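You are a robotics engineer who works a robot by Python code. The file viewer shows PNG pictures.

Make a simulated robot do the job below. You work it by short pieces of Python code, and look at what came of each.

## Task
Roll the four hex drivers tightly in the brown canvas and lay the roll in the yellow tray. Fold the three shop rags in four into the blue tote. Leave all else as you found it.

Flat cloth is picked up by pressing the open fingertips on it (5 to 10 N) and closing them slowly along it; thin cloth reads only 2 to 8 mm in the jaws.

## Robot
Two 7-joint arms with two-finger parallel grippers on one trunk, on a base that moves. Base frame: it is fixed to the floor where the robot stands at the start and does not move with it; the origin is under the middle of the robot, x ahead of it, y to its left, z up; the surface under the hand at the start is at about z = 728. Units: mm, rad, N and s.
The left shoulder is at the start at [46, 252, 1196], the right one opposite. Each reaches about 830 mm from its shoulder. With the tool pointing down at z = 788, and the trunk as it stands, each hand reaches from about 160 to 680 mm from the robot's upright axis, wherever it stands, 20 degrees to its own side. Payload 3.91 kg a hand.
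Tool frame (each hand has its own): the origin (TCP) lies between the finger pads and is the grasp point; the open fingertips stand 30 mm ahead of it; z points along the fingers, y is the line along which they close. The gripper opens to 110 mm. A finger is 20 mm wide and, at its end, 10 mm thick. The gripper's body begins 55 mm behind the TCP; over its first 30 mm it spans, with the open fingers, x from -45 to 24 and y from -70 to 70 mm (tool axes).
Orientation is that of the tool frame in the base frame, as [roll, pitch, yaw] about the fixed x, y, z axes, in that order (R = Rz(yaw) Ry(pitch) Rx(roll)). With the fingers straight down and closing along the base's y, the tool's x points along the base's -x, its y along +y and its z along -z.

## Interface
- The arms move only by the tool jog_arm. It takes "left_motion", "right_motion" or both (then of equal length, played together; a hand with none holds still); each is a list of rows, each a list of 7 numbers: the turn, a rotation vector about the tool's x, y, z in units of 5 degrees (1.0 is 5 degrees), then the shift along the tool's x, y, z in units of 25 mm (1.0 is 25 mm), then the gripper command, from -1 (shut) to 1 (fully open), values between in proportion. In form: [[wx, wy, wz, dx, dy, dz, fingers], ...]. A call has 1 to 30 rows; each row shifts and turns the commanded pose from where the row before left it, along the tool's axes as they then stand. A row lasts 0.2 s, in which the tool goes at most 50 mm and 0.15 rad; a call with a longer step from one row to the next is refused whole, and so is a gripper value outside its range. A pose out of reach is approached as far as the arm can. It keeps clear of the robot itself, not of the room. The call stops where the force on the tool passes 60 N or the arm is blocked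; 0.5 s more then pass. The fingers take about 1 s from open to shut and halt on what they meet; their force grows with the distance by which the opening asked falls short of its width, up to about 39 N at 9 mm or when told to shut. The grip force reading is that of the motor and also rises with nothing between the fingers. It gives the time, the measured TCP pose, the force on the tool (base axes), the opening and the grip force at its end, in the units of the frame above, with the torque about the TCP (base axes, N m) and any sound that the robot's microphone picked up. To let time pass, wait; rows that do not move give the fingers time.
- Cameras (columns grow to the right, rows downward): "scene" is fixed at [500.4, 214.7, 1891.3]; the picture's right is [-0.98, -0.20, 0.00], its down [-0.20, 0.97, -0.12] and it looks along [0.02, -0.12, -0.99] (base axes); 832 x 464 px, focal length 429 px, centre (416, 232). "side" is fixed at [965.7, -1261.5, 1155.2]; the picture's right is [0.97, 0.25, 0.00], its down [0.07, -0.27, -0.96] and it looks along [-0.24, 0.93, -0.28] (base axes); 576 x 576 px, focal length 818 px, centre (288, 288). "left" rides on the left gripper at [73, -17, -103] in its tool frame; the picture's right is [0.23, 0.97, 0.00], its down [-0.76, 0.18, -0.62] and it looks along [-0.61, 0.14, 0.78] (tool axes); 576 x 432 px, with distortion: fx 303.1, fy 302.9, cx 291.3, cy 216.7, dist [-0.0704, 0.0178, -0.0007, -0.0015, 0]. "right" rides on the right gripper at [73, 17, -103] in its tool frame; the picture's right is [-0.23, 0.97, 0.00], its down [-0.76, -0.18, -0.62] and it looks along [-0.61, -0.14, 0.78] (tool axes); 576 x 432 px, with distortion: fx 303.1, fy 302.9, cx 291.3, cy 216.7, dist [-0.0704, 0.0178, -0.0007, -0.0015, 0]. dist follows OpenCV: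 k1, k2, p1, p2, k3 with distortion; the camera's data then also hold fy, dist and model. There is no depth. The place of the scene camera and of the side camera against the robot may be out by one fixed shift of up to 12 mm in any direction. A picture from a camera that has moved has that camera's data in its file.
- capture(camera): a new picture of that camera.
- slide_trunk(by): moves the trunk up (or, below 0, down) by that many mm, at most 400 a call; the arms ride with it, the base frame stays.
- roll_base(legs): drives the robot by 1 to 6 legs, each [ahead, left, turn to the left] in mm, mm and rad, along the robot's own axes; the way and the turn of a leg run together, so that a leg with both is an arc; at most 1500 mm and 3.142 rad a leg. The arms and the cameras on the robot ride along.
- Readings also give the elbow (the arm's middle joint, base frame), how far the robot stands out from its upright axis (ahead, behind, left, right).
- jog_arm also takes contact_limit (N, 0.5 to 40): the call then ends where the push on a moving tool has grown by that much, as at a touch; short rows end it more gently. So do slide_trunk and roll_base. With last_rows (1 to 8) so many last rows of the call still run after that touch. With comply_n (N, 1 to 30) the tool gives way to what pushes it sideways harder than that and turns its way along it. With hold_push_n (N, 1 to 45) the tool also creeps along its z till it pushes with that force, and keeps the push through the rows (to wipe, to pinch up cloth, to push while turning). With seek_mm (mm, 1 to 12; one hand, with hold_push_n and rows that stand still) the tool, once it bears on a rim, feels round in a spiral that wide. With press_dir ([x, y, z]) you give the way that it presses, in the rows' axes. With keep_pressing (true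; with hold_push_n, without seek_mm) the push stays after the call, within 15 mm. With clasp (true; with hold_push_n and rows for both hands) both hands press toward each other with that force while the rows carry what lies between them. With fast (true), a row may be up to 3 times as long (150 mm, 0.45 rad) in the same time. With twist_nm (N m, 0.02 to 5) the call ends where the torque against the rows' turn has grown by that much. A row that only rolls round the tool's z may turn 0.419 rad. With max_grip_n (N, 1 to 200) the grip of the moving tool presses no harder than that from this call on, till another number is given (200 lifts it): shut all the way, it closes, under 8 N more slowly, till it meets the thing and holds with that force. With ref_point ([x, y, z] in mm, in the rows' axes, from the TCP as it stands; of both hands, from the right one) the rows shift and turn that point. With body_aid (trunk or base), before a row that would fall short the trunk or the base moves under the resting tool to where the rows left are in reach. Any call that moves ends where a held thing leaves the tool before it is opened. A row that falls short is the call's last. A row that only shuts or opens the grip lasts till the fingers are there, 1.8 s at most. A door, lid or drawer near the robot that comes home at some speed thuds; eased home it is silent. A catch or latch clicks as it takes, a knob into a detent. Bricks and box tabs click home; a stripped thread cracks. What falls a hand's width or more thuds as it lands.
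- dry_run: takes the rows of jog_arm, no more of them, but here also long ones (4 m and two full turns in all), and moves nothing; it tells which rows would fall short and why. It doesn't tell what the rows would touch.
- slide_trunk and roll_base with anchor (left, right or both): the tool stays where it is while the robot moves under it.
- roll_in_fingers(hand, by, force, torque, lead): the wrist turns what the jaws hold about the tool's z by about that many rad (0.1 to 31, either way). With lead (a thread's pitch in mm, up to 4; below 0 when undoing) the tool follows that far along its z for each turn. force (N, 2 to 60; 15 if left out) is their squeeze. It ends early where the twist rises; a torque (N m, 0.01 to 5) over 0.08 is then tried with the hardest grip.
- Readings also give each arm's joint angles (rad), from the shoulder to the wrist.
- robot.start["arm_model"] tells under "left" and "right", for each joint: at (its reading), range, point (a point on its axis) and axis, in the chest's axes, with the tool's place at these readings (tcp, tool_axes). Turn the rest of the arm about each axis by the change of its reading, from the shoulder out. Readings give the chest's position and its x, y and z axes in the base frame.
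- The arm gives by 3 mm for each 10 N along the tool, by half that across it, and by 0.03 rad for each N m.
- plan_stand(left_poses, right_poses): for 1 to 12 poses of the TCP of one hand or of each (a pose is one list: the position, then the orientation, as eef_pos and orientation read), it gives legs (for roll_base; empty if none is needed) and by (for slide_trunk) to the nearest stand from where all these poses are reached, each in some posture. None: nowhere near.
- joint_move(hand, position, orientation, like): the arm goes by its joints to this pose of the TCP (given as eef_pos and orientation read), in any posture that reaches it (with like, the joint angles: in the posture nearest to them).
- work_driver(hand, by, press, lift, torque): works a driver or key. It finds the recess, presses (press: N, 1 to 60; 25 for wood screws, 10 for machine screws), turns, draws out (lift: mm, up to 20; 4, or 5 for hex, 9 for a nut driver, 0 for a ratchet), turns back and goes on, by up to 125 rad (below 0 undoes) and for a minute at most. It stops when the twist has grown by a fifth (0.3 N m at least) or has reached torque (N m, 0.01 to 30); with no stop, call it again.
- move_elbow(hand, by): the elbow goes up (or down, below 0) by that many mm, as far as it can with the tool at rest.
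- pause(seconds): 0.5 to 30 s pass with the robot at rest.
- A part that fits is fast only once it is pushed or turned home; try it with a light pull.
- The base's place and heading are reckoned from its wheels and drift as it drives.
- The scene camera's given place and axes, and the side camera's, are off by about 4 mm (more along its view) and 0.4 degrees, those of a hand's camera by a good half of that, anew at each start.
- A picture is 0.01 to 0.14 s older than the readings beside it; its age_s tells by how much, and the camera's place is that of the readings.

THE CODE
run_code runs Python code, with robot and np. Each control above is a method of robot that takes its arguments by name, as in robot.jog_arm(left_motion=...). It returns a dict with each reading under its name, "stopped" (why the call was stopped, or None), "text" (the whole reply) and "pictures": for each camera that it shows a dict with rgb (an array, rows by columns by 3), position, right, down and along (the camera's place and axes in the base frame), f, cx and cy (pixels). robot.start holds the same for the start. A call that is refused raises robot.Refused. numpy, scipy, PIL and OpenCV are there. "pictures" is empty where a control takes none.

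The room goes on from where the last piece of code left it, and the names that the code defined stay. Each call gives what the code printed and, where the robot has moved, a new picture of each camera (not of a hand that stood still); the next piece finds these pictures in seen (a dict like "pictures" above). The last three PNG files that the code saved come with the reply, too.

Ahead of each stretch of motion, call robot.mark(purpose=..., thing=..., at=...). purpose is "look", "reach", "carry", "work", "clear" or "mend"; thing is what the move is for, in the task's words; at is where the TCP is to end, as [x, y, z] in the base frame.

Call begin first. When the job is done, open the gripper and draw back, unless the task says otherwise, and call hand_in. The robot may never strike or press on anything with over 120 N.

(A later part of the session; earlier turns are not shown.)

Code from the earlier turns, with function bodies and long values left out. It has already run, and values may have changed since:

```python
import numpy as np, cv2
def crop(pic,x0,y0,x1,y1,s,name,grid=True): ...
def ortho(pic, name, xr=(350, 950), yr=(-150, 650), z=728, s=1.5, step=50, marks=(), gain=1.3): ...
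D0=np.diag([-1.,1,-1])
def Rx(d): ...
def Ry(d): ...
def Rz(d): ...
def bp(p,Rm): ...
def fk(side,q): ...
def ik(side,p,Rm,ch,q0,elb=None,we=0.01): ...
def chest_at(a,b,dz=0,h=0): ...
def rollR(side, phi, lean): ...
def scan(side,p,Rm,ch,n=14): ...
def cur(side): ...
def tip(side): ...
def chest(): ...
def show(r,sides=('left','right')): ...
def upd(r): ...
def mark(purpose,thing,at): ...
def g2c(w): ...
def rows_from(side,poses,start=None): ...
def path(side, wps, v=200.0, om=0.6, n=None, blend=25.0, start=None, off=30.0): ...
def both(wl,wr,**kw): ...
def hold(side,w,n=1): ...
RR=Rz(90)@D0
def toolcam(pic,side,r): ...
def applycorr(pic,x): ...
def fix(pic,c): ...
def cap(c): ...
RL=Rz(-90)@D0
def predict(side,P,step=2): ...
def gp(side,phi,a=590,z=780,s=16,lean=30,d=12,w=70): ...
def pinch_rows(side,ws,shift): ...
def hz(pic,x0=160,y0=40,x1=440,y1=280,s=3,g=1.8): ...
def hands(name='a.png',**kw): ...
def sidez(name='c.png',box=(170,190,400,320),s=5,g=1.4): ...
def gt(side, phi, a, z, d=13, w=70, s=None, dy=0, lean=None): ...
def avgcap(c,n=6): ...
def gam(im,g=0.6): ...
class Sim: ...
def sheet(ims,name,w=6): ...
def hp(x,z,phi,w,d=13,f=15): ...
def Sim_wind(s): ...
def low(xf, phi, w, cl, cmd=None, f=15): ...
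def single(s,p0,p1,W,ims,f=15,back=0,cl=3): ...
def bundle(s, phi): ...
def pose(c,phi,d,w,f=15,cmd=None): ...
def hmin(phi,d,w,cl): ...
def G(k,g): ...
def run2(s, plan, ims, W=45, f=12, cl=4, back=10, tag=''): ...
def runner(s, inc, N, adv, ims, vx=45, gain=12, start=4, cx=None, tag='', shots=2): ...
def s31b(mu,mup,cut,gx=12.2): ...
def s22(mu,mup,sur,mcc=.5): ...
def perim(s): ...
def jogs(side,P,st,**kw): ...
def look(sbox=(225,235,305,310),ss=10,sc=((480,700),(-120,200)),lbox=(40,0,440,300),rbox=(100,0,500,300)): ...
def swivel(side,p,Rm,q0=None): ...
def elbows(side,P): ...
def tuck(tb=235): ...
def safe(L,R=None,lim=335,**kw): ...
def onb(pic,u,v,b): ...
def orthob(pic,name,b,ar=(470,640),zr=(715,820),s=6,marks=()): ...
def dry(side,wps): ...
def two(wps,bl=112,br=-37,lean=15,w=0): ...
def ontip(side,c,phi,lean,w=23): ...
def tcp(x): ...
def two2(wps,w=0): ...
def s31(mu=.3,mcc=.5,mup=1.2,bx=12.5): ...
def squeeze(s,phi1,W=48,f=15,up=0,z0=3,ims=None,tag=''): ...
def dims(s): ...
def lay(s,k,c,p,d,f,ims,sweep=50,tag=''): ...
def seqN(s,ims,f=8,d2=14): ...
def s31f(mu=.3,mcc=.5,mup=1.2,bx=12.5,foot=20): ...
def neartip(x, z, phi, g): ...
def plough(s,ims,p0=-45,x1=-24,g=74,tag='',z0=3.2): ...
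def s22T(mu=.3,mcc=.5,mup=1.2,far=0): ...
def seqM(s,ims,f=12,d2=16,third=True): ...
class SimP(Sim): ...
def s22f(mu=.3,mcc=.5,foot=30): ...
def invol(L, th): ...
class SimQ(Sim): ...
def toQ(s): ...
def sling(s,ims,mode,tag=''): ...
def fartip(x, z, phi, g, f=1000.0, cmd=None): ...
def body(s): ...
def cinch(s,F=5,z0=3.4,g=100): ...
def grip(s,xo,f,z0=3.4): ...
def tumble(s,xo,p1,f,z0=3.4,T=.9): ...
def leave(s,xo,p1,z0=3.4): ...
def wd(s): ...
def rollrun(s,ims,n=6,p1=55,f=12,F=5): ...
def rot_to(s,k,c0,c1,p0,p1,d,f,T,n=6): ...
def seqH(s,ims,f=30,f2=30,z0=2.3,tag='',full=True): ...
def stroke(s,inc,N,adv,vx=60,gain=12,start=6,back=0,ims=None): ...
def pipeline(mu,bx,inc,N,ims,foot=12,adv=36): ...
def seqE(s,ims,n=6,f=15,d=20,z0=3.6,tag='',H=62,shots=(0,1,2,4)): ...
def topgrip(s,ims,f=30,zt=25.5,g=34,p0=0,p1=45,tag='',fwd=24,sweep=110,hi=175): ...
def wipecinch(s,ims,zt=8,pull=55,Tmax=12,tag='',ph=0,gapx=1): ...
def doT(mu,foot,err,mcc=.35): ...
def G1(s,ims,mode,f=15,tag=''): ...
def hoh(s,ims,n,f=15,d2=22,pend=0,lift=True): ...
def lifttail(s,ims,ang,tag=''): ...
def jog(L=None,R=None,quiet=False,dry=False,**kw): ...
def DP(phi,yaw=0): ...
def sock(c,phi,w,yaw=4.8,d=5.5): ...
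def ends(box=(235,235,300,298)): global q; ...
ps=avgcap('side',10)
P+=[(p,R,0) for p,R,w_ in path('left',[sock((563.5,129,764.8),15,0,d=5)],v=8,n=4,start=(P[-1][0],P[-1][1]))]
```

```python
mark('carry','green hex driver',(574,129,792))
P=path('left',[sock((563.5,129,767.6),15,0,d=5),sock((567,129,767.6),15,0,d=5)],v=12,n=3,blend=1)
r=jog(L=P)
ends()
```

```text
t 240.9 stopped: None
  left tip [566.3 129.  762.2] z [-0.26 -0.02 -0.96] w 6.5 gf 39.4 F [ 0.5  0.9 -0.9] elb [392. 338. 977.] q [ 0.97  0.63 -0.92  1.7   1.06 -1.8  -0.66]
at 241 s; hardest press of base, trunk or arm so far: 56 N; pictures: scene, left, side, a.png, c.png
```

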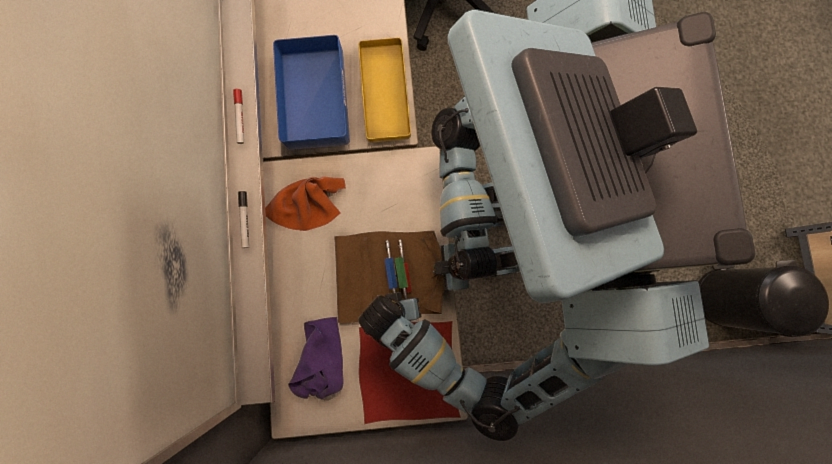

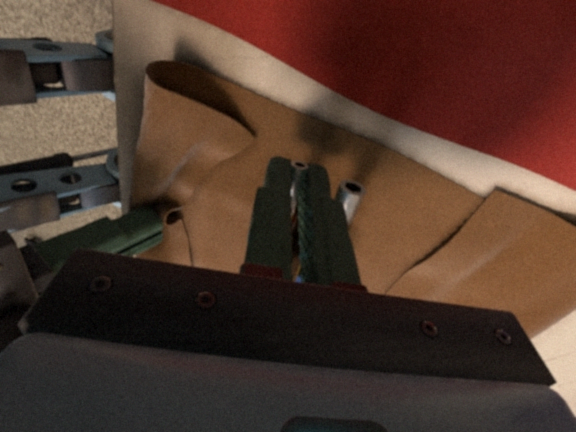

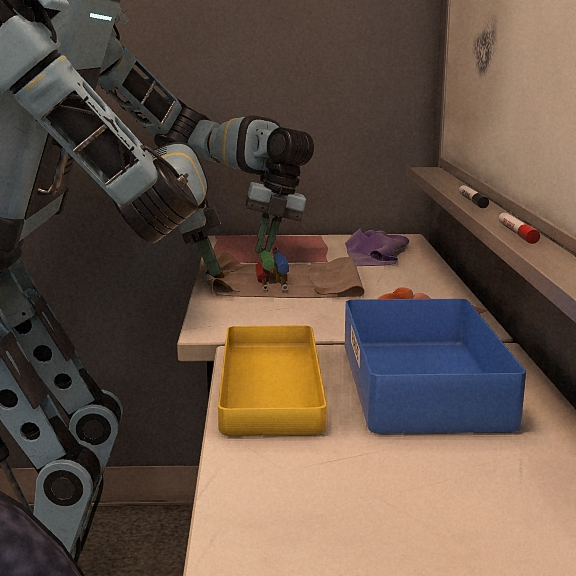

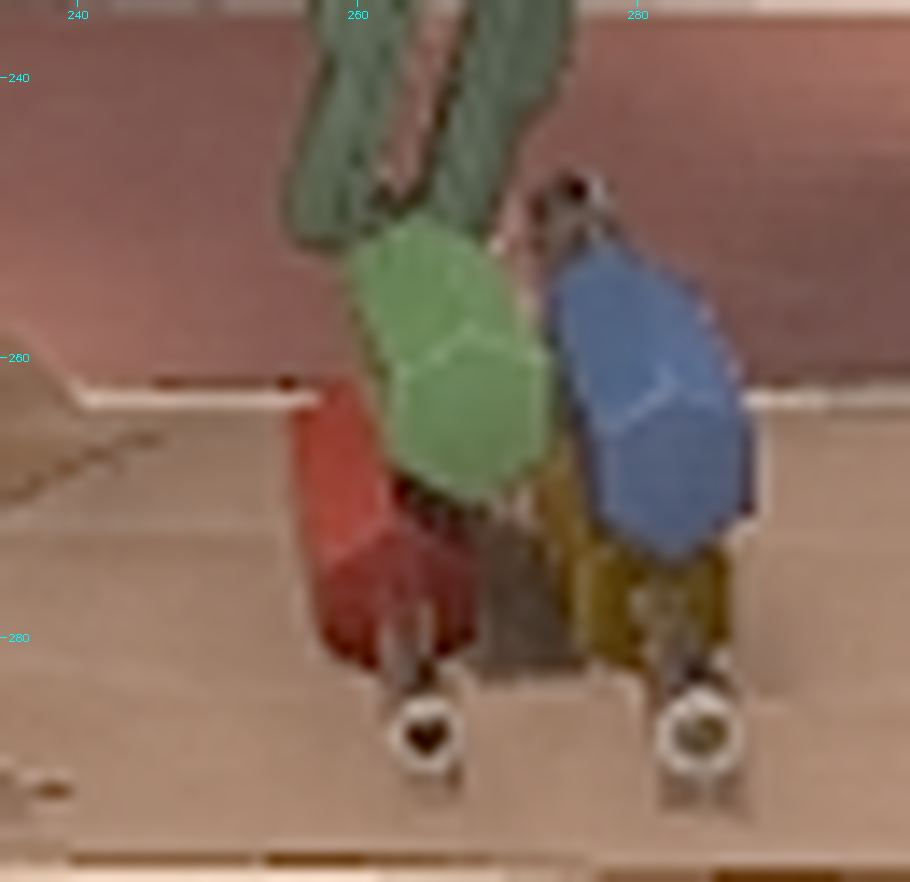

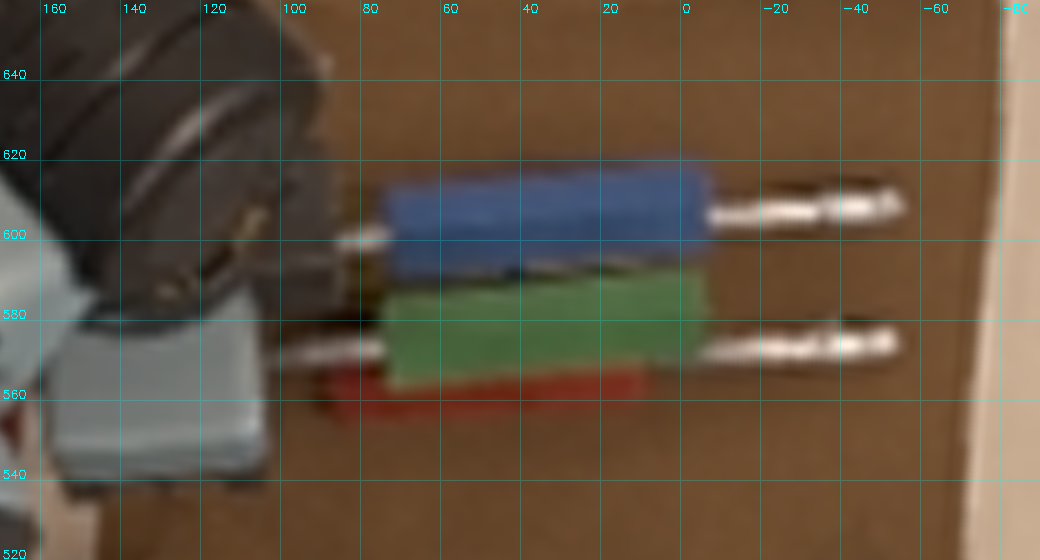

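```python
mark('work','red hex driver',(553,129,769))
P=path('left',[sock((545,129,767),15,0,d=5),sock((535,129,752),15,0,d=5),sock((535.5,129,745.8),15,0,d=5)],v=45,blend=5)
P+=path('left',[sock((546,129,745.8),15,0,d=5)],v=12,start=(P[-1][0],P[-1][1]))
P=[(p,R,0) for p,R,_ in P]
print(len(P),elbows('left',P)[:,1].max())
r=jog(L=P)
ends()
```

```text
13 349.7927955202984
t 243.8 stopped: None
  left tip [544.6 129.  741.2] z [-0.25 -0.02 -0.97] w 6.8 gf 38.4 F [ 0.2  0.9 -0.9] elb [376. 345. 969.] q [ 0.91  0.65 -0.94  1.75  1.03 -1.74 -0.64]
at 244 s; hardest press of base, trunk or arm so far: 56 N; pictures: scene, left, side, a.png, c.png
```

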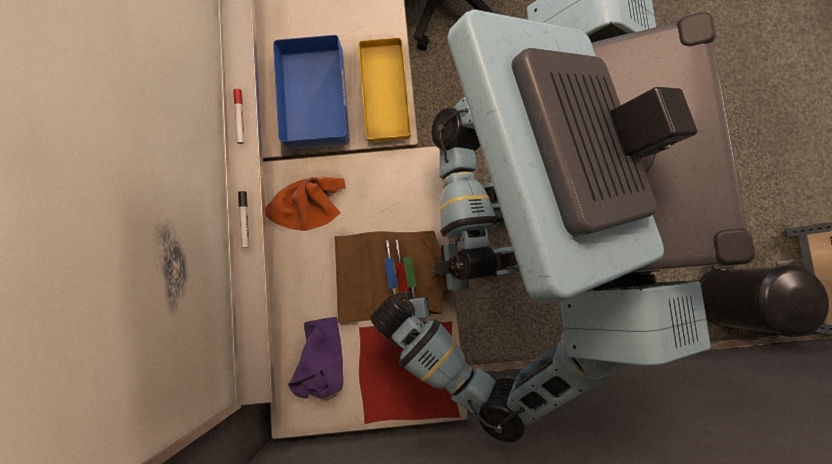

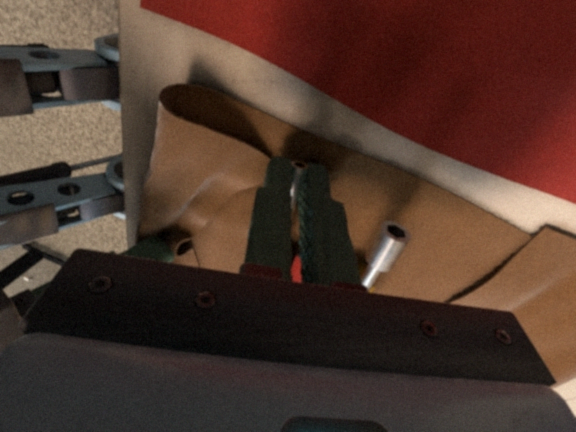

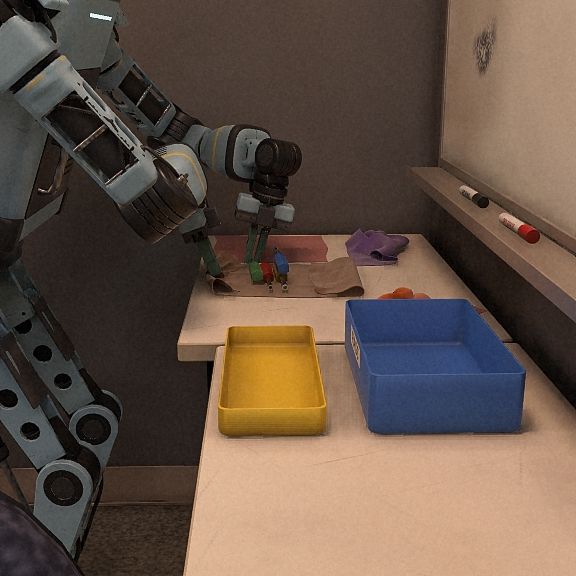

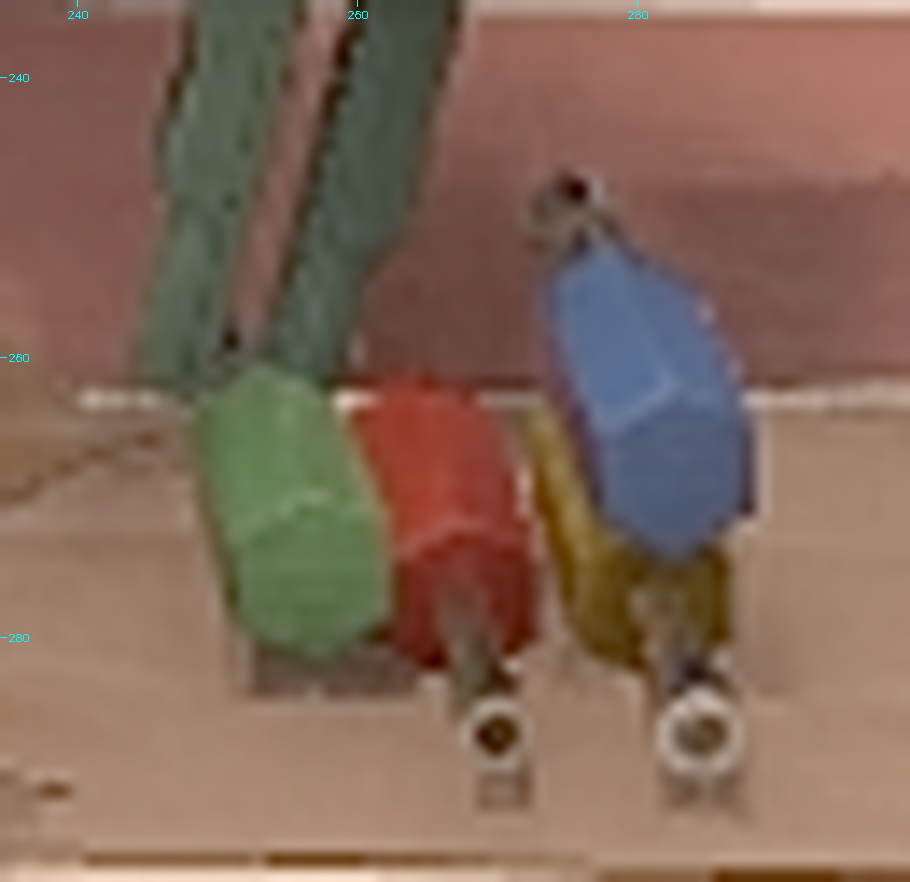

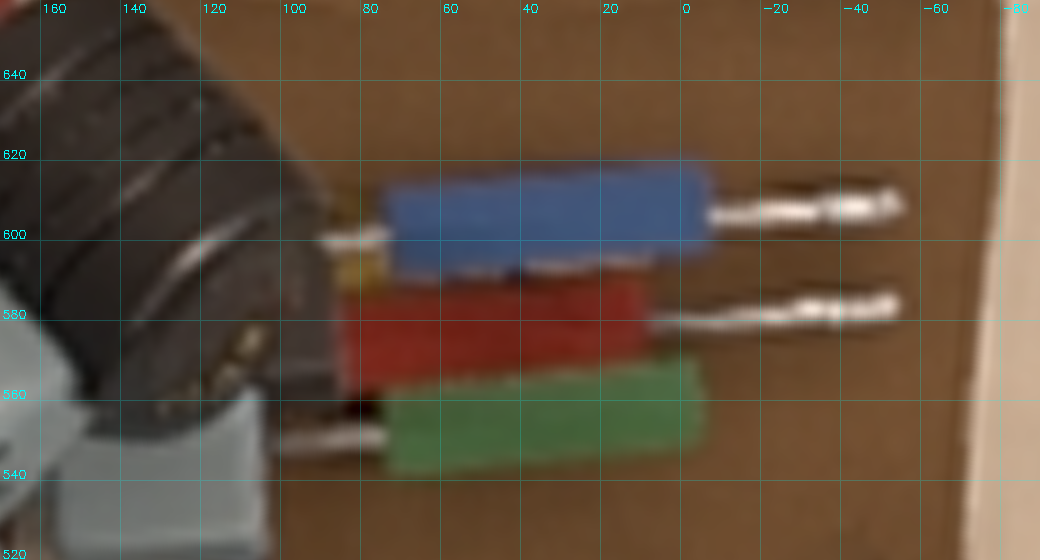

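```python
mark('carry','green hex driver',(575,129,786))
P=path('left',[sock((546.8,129,745.8),15,0,d=5),sock((545.5,129,756),15,0,d=5),sock((553,129,768),15,0,d=5),sock((568.6,129,767),15,0,d=5)],v=45,blend=4)
r=jog(L=P,quiet=True)
P=path('left',[sock((568.6,129,761.2),15,0,d=5)],v=8,n=4)
r=jog(L=P,contact_limit=1.8)
ends()
```

```text
t 246.8 stopped: stopped in row 4 (left hand): the force on the tool changed by as much as was asked; the commanded pose now lies on the row's line, as far along as the tool got
  left tip [567.3 128.8 758.3] z [-0.26 -0.03 -0.97] w 6.8 gf 39.0 F [0.4 0.4 0.5] elb [391. 338. 975.] q [ 0.96  0.63 -0.92  1.7   1.06 -1.78 -0.67]
at 247 s; hardest press of base, trunk or arm so far: 56 N; pictures: scene, left, side, a.png, c.png
```

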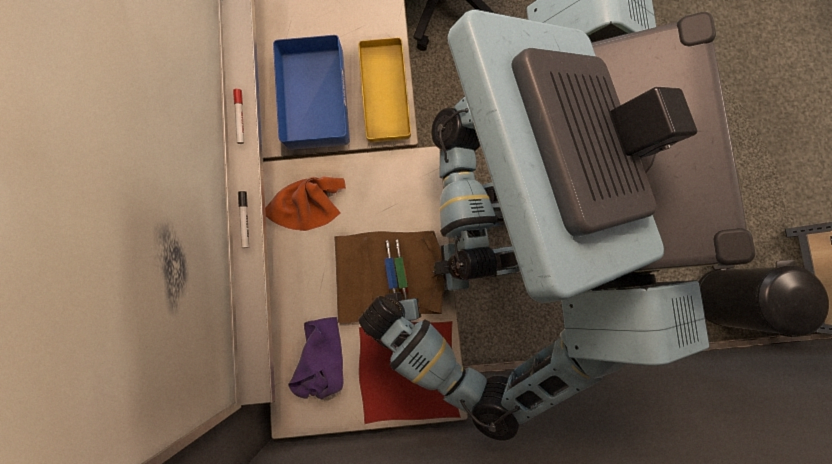

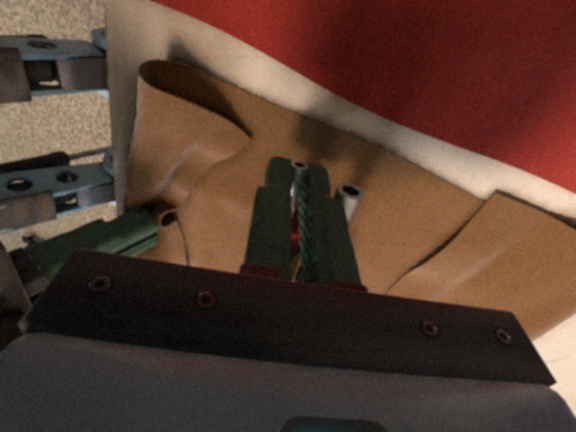

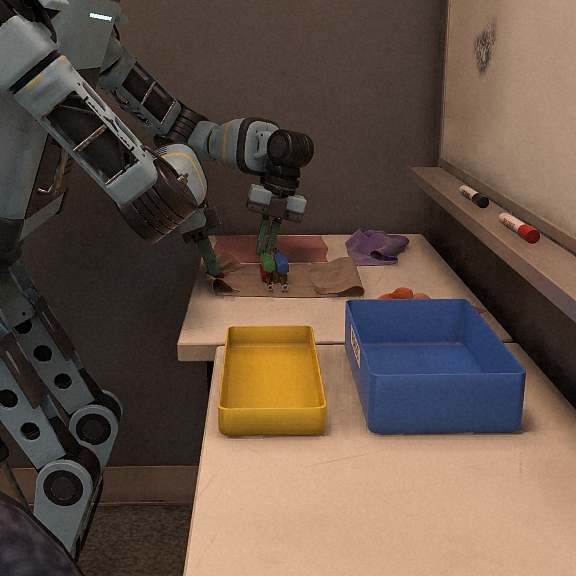

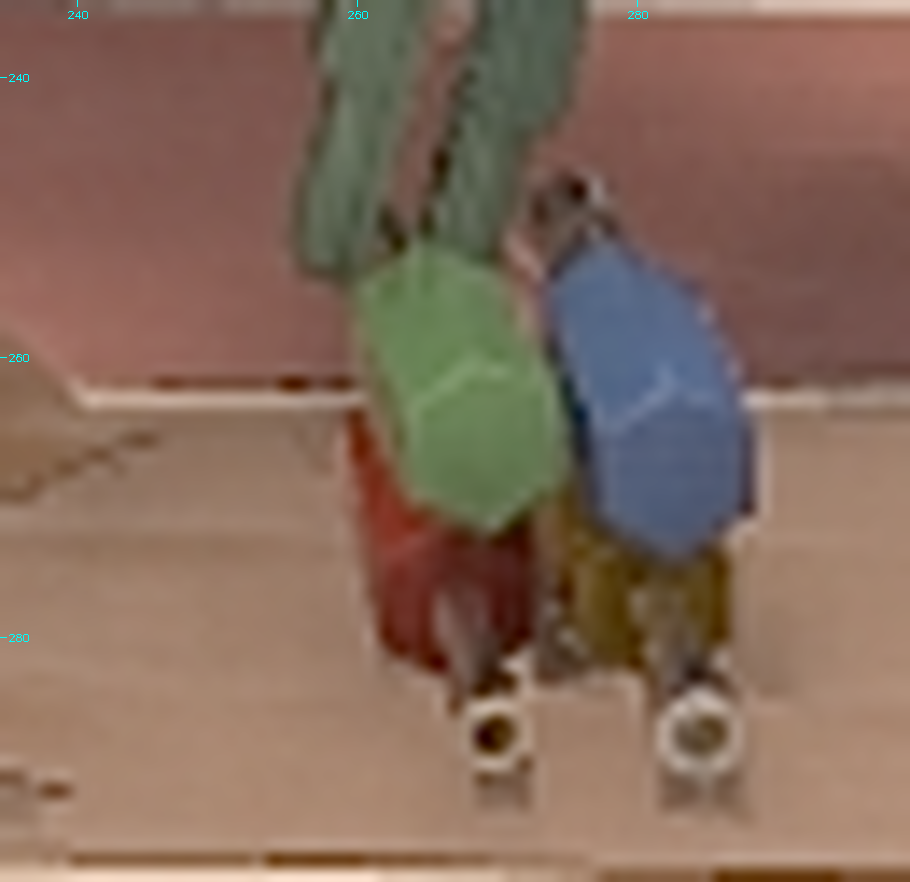

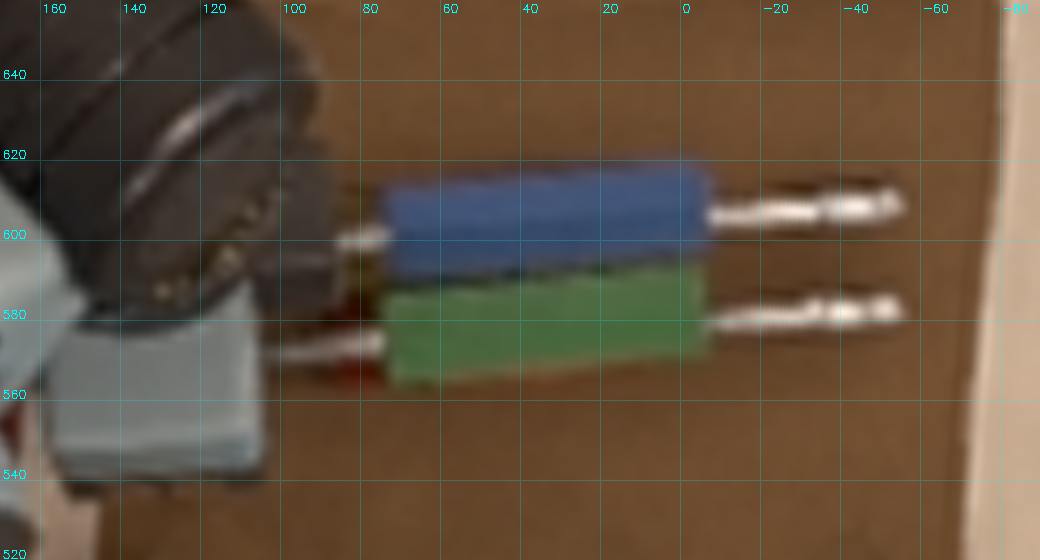

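```python
mark('clear','green hex driver',(660,175,850))
p0,R0=cur('left')
t0=tip('left')
P=[(p0+np.array([-0.5,0,0]),R0,13.5)]*2
W=[(t0-R0[:,2]*22+np.array([-0.5,0,0]),R0,13.5),(t0+np.array([14,8,55]),R0,20),(np.array([660,175,820.]),RL,26)]
P+=path('left',W,v=130,om=0.6,blend=12,start=(P[-1][0],R0))
print(len(P),[round(x[2],1) for x in P]); print(elbows('left',P)[:,1].max())
print(np.round(RL,2),np.round(RR,2),np.round(D0,2))
```

```text
9 [13.5, 13.5, 7.4, 16.1, 20.2, 21.9, 23.5, 25.2, 26.0]
357.4401776921238
[[-0.  1.  0.]
 [ 1.  0.  0.]
 [ 0.  0. -1.]] [[-0. -1.  0.]
 [-1.  0.  0.]
 [ 0.  0. -1.]] [[-1.  0.  0.]
 [ 0.  1.  0.]
 [ 0.  0. -1.]]
at 247 s; hardest press of base, trunk or arm so far: 56 N; pictures: none, as the robot has not moved
```

```python
P=[(p,R,max(w_,13.5)) for p,R,w_ in P]
P=P[:2]+[P[1]]+P[2:]
P[3]=(P[3][0],P[3][1],13.5);P[4]=(P[4][0],P[4][1],13.5)
print([np.round(p+30*R[:,2],1) for p,R,_ in P])
r=jog(L=P)
ends()
```

```text
[array([566.8, 128.8, 758.3]), array([566.8, 128.8, 758.3]), array([566.8, 128.8, 758.3]), array([569.9, 129.2, 770. ]), array([576. , 132.4, 793.2]), array([585.1, 138.5, 812. ]), array([605.6, 148.6, 815.4]), array([627.4, 159.2, 817.2]), array([649.1, 169.7, 819.1]), array([660., 175., 820.])]
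t 249.7 stopped: None
  left tip [659.6 175.2 820.4] z [ 0.  0. -1.] w 26.8 gf 0.0 F [ 0.4  0.8 -0.3] elb [ 418.  367. 1032.] q [ 1.18  0.74 -0.99  1.68  1.05 -1.65 -0.81]
at 250 s; hardest press of base, trunk or arm so far: 56 N; pictures: scene, left, side, a.png, c.png
```

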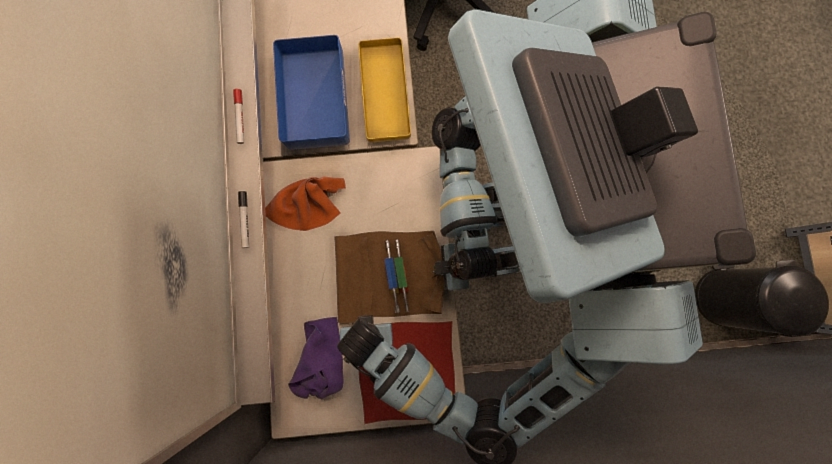

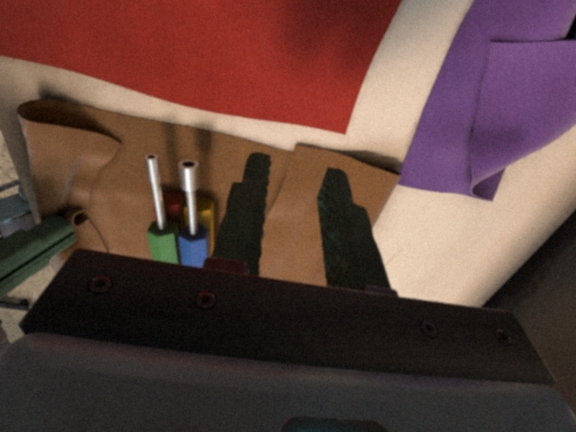

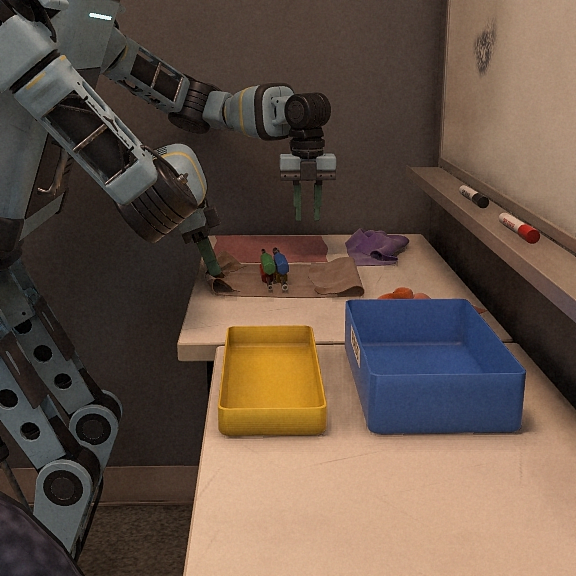

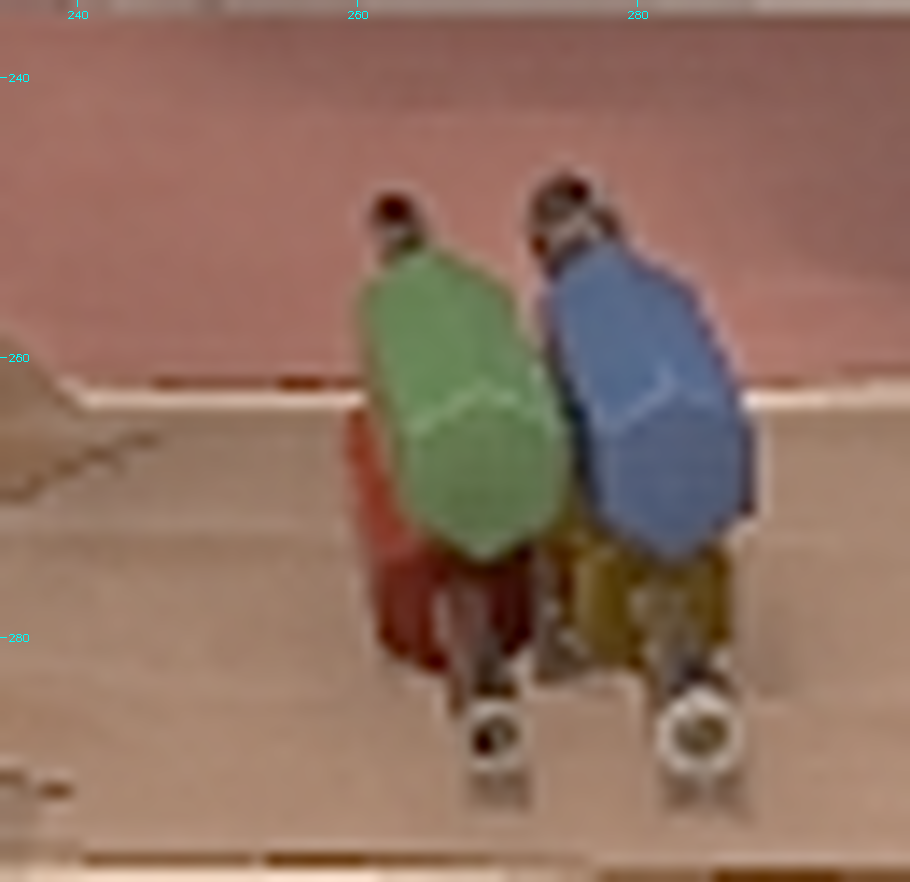

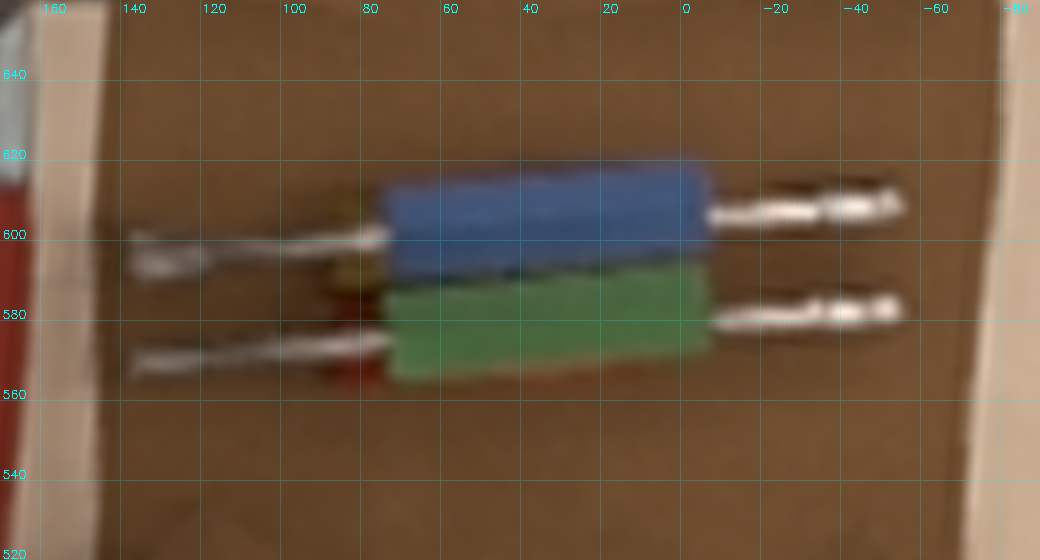

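```python
ps=avgcap('side',10); pc=avgcap('scene',10); pl=avgcap('left',4)
ortho(pc,'a.png',xr=(430,800),yr=(-130,210),z=730,s=3,step=20,gain=1.6)
orthob(ps,'b.png',-70,ar=(440,780),zr=(715,820),s=4)
crop(pl,0,70,260,290,5,'c.png')
```

```text
Traceback (most recent call last):
  File "code138", line 4, in <module>
    crop(pl,0,70,260,290,5,'c.png')
    ~~~~^^^^^^^^^^^^^^^^^^^^^^^^^^^
  File "code1", line 18, in crop
    Image.fromarray(im).save(name)
    ~~~~~~~~~~~~~~~^^^^
TypeError: Cannot handle this data type: (1, 1, 3), <f8
at 250 s; hardest press of base, trunk or arm so far: 56 N; pictures: a.png, b.png
```

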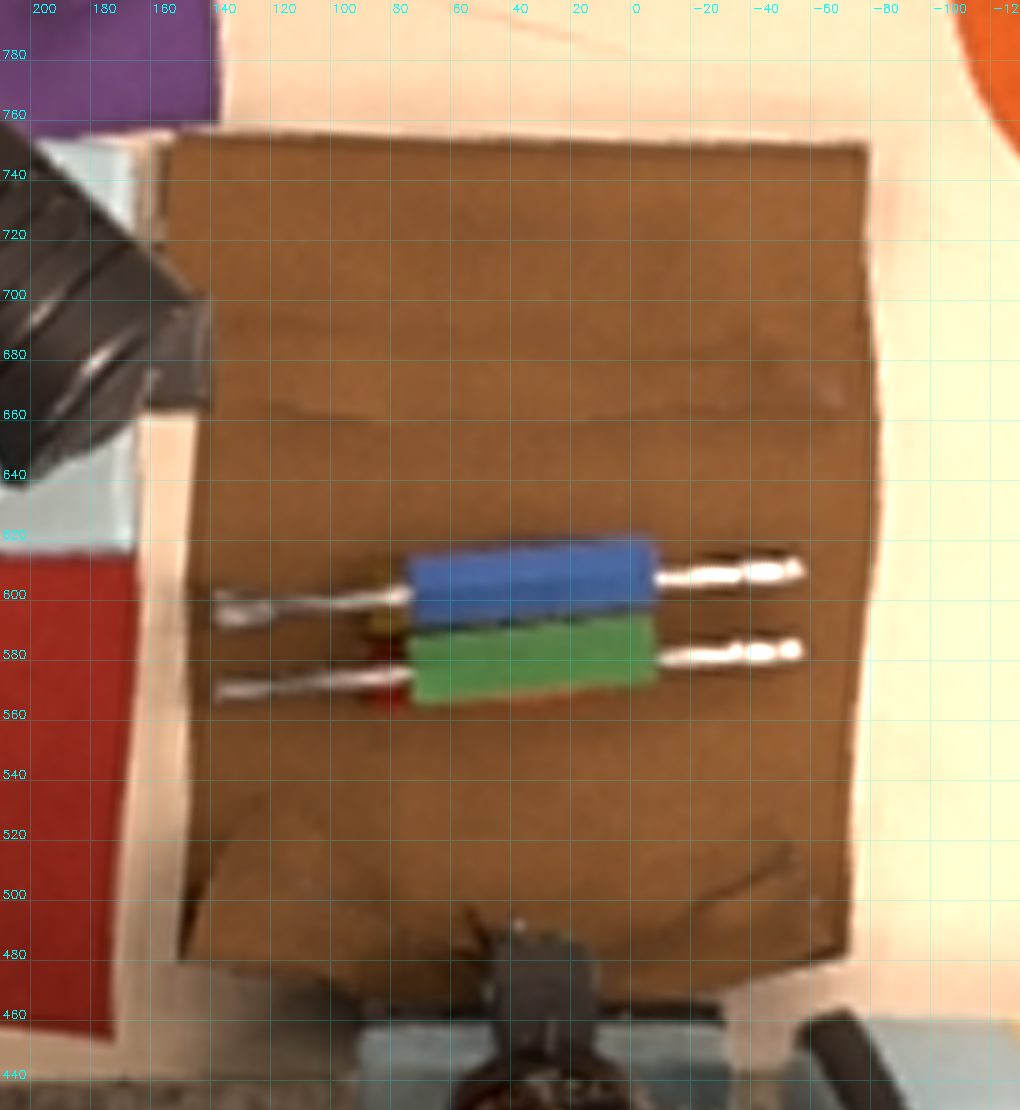

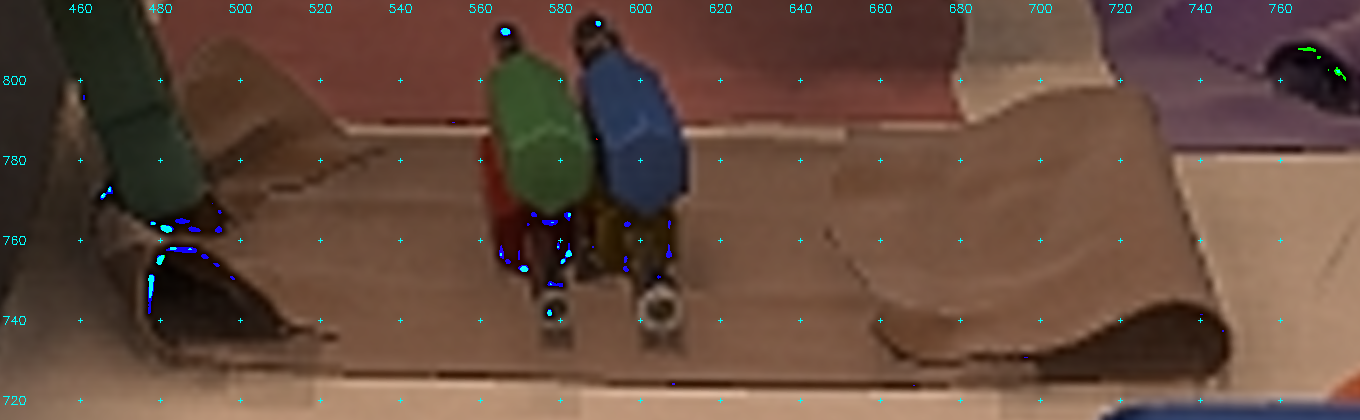

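```python
W=[(np.array([490,36,775.]),DP(-20),0),(np.array([525,36,815.]),DP(-16),0),(np.array([572,36,830.]),DP(-10),0),(np.array([612,36,815.]),DP(-4),0),(np.array([630,36,785.]),DP(0),0),(np.array([631,36,745.]),DP(0),0)]
P=path('right',W,v=90,om=0.5,blend=20)
print(len(P))
r=jog(R=P,dry=True)
print(r['text'] if isinstance(r,dict) else r)
```

```text
16
dry 16 every row is in reach
every row is in reach
at 250 s; hardest press of base, trunk or arm so far: 56 N; pictures: scene, side
```

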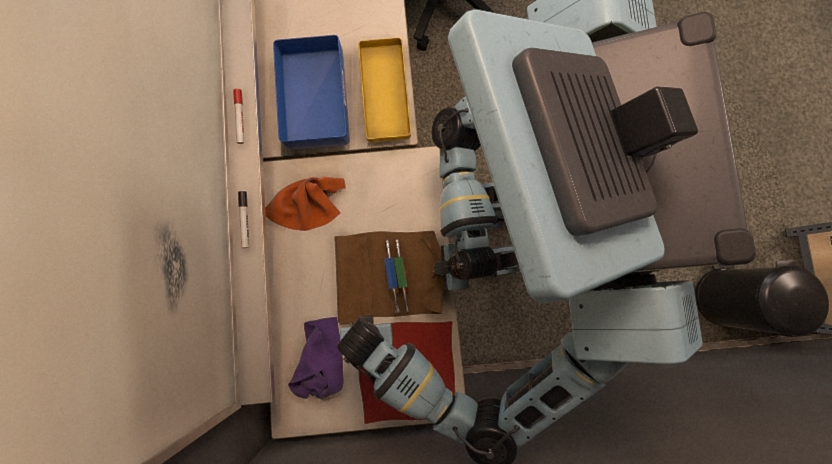

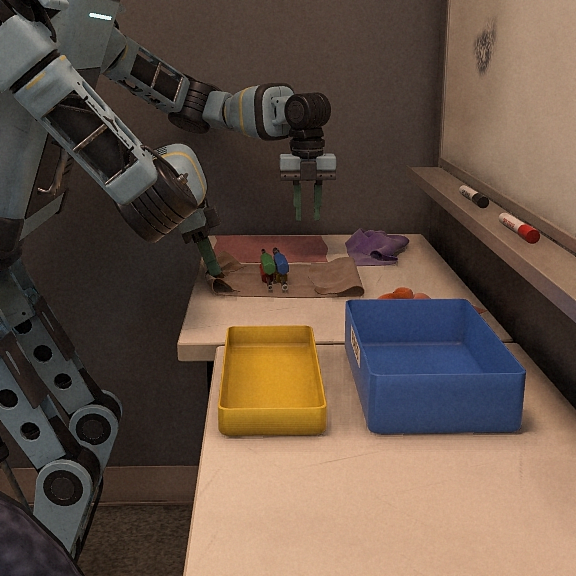

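```python
mark('work','brown canvas flap over the drivers',(575,36,866))
W=[(np.array([488,36,780.]),DP(-20),0),(np.array([522,36,822.]),DP(-16),0),(np.array([572,36,837.]),DP(-10),0)]
P=path('right',W,v=90,om=0.5,blend=20)
r=jog(R=P)
def sv(b=-70,ar=(480,780),zr=(715,880),s=4,name='b.png',n=6):
    ps=avgcap('side',n); ps['rgb']=np.clip(ps['rgb'],0,255).astype(np.uint8); orthob(ps,name,b,ar=ar,zr=zr,s=s)
def u8(p):
    p=dict(p); p['rgb']=np.clip(p['rgb'],0,255).astype(np.uint8); return p
sv()
crop(u8(avgcap('left',3)),0,40,360,330,3,'c.png')
```

```text
t 252.0 stopped: None
  right tip [572.   36.2 836.9] z [ 0.17  0.   -0.98] w 2.1 gf 6.9 F [-0.7  0.5 -0.4] elb [ 464. -258.  991.] q [ 1.21 -0.17 -1.26  1.47  0.61 -1.81  1.36]
at 254 s; hardest press of base, trunk or arm so far: 56 N; pictures: scene, right, side, b.png, c.png
```

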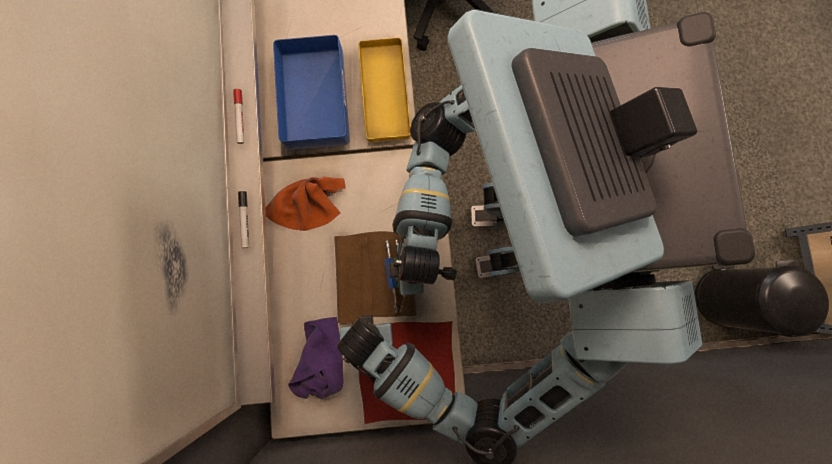

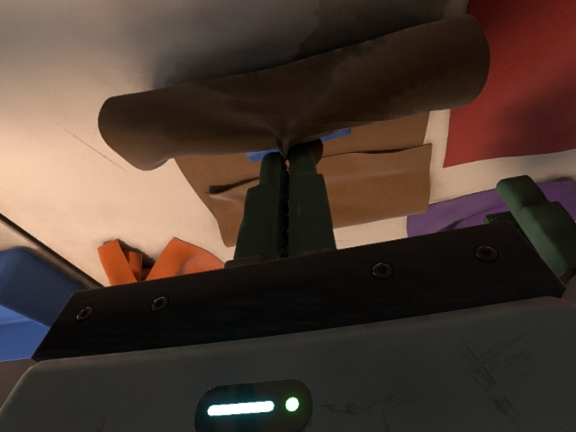

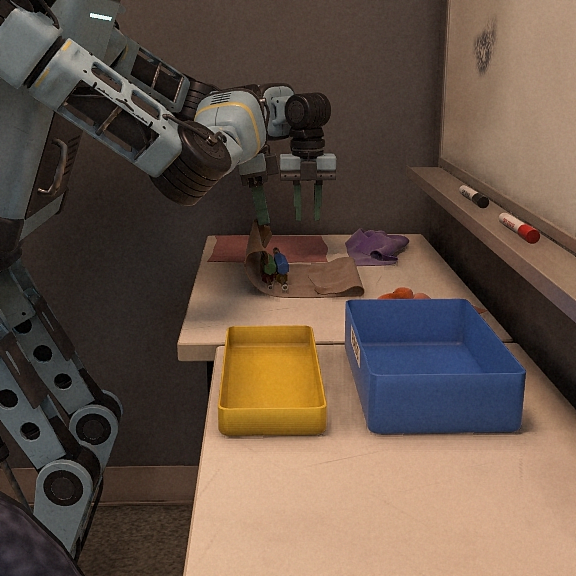

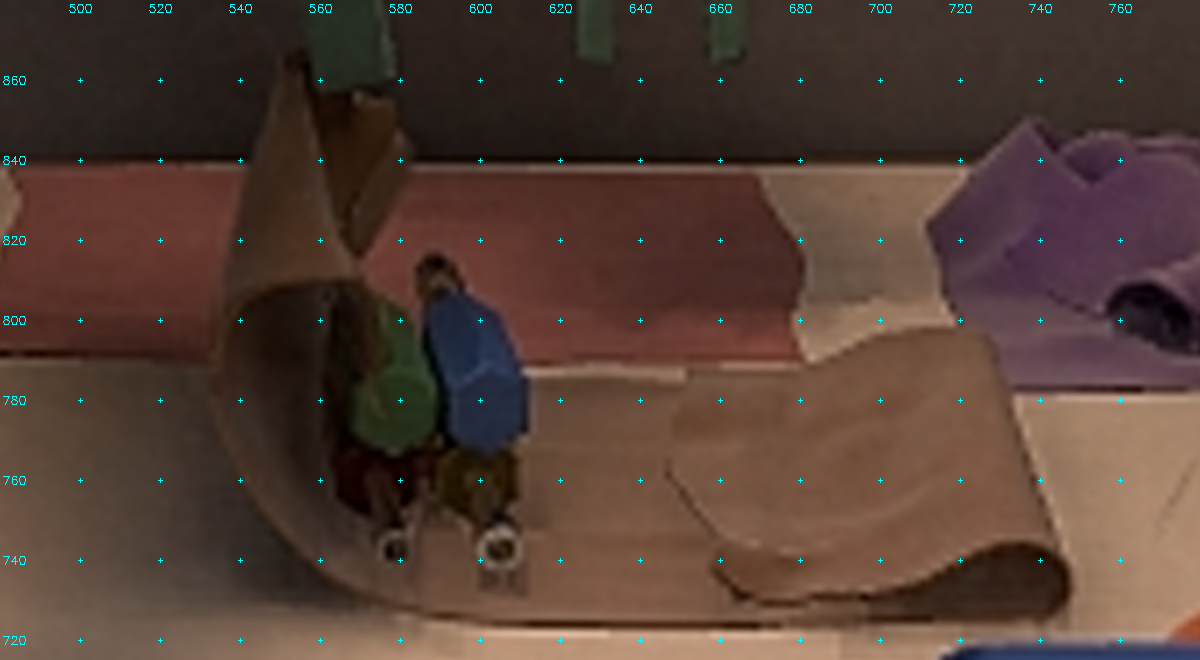

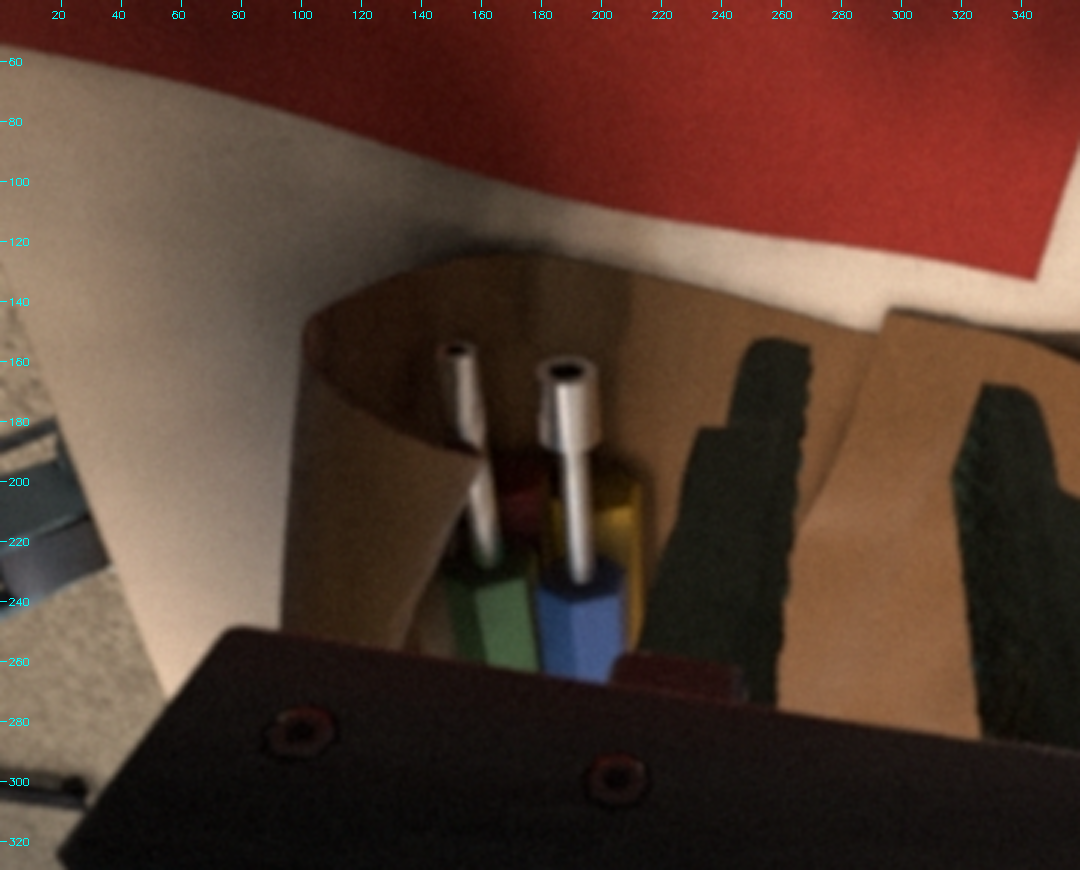

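```python
mark('work','brown canvas flap over the drivers',(632,36,795))
W=[(np.array([610,36,826.]),DP(-5),0),(np.array([631,36,806.]),DP(0),0),(np.array([634,36,782.]),DP(0),0),(np.array([633,36,765.]),DP(0),0)]
P=path('right',W,v=70,om=0.5,blend=12)
r=jog(R=P)
sv()
crop(u8(avgcap('left',3)),0,40,360,330,3,'c.png')
```

```text
t 256.3 stopped: None
  right tip [633.5  35.7 764.7] z [-0.  0. -1.] w 2.1 gf 7.0 F [-0.3  0.6  0.6] elb [ 464. -221. 1010.] q [ 1.24 -0.29 -1.17  0.9   0.7  -1.56  1.05]
at 256 s; hardest press of base, trunk or arm so far: 56 N; pictures: scene, right, side, b.png, c.png
```

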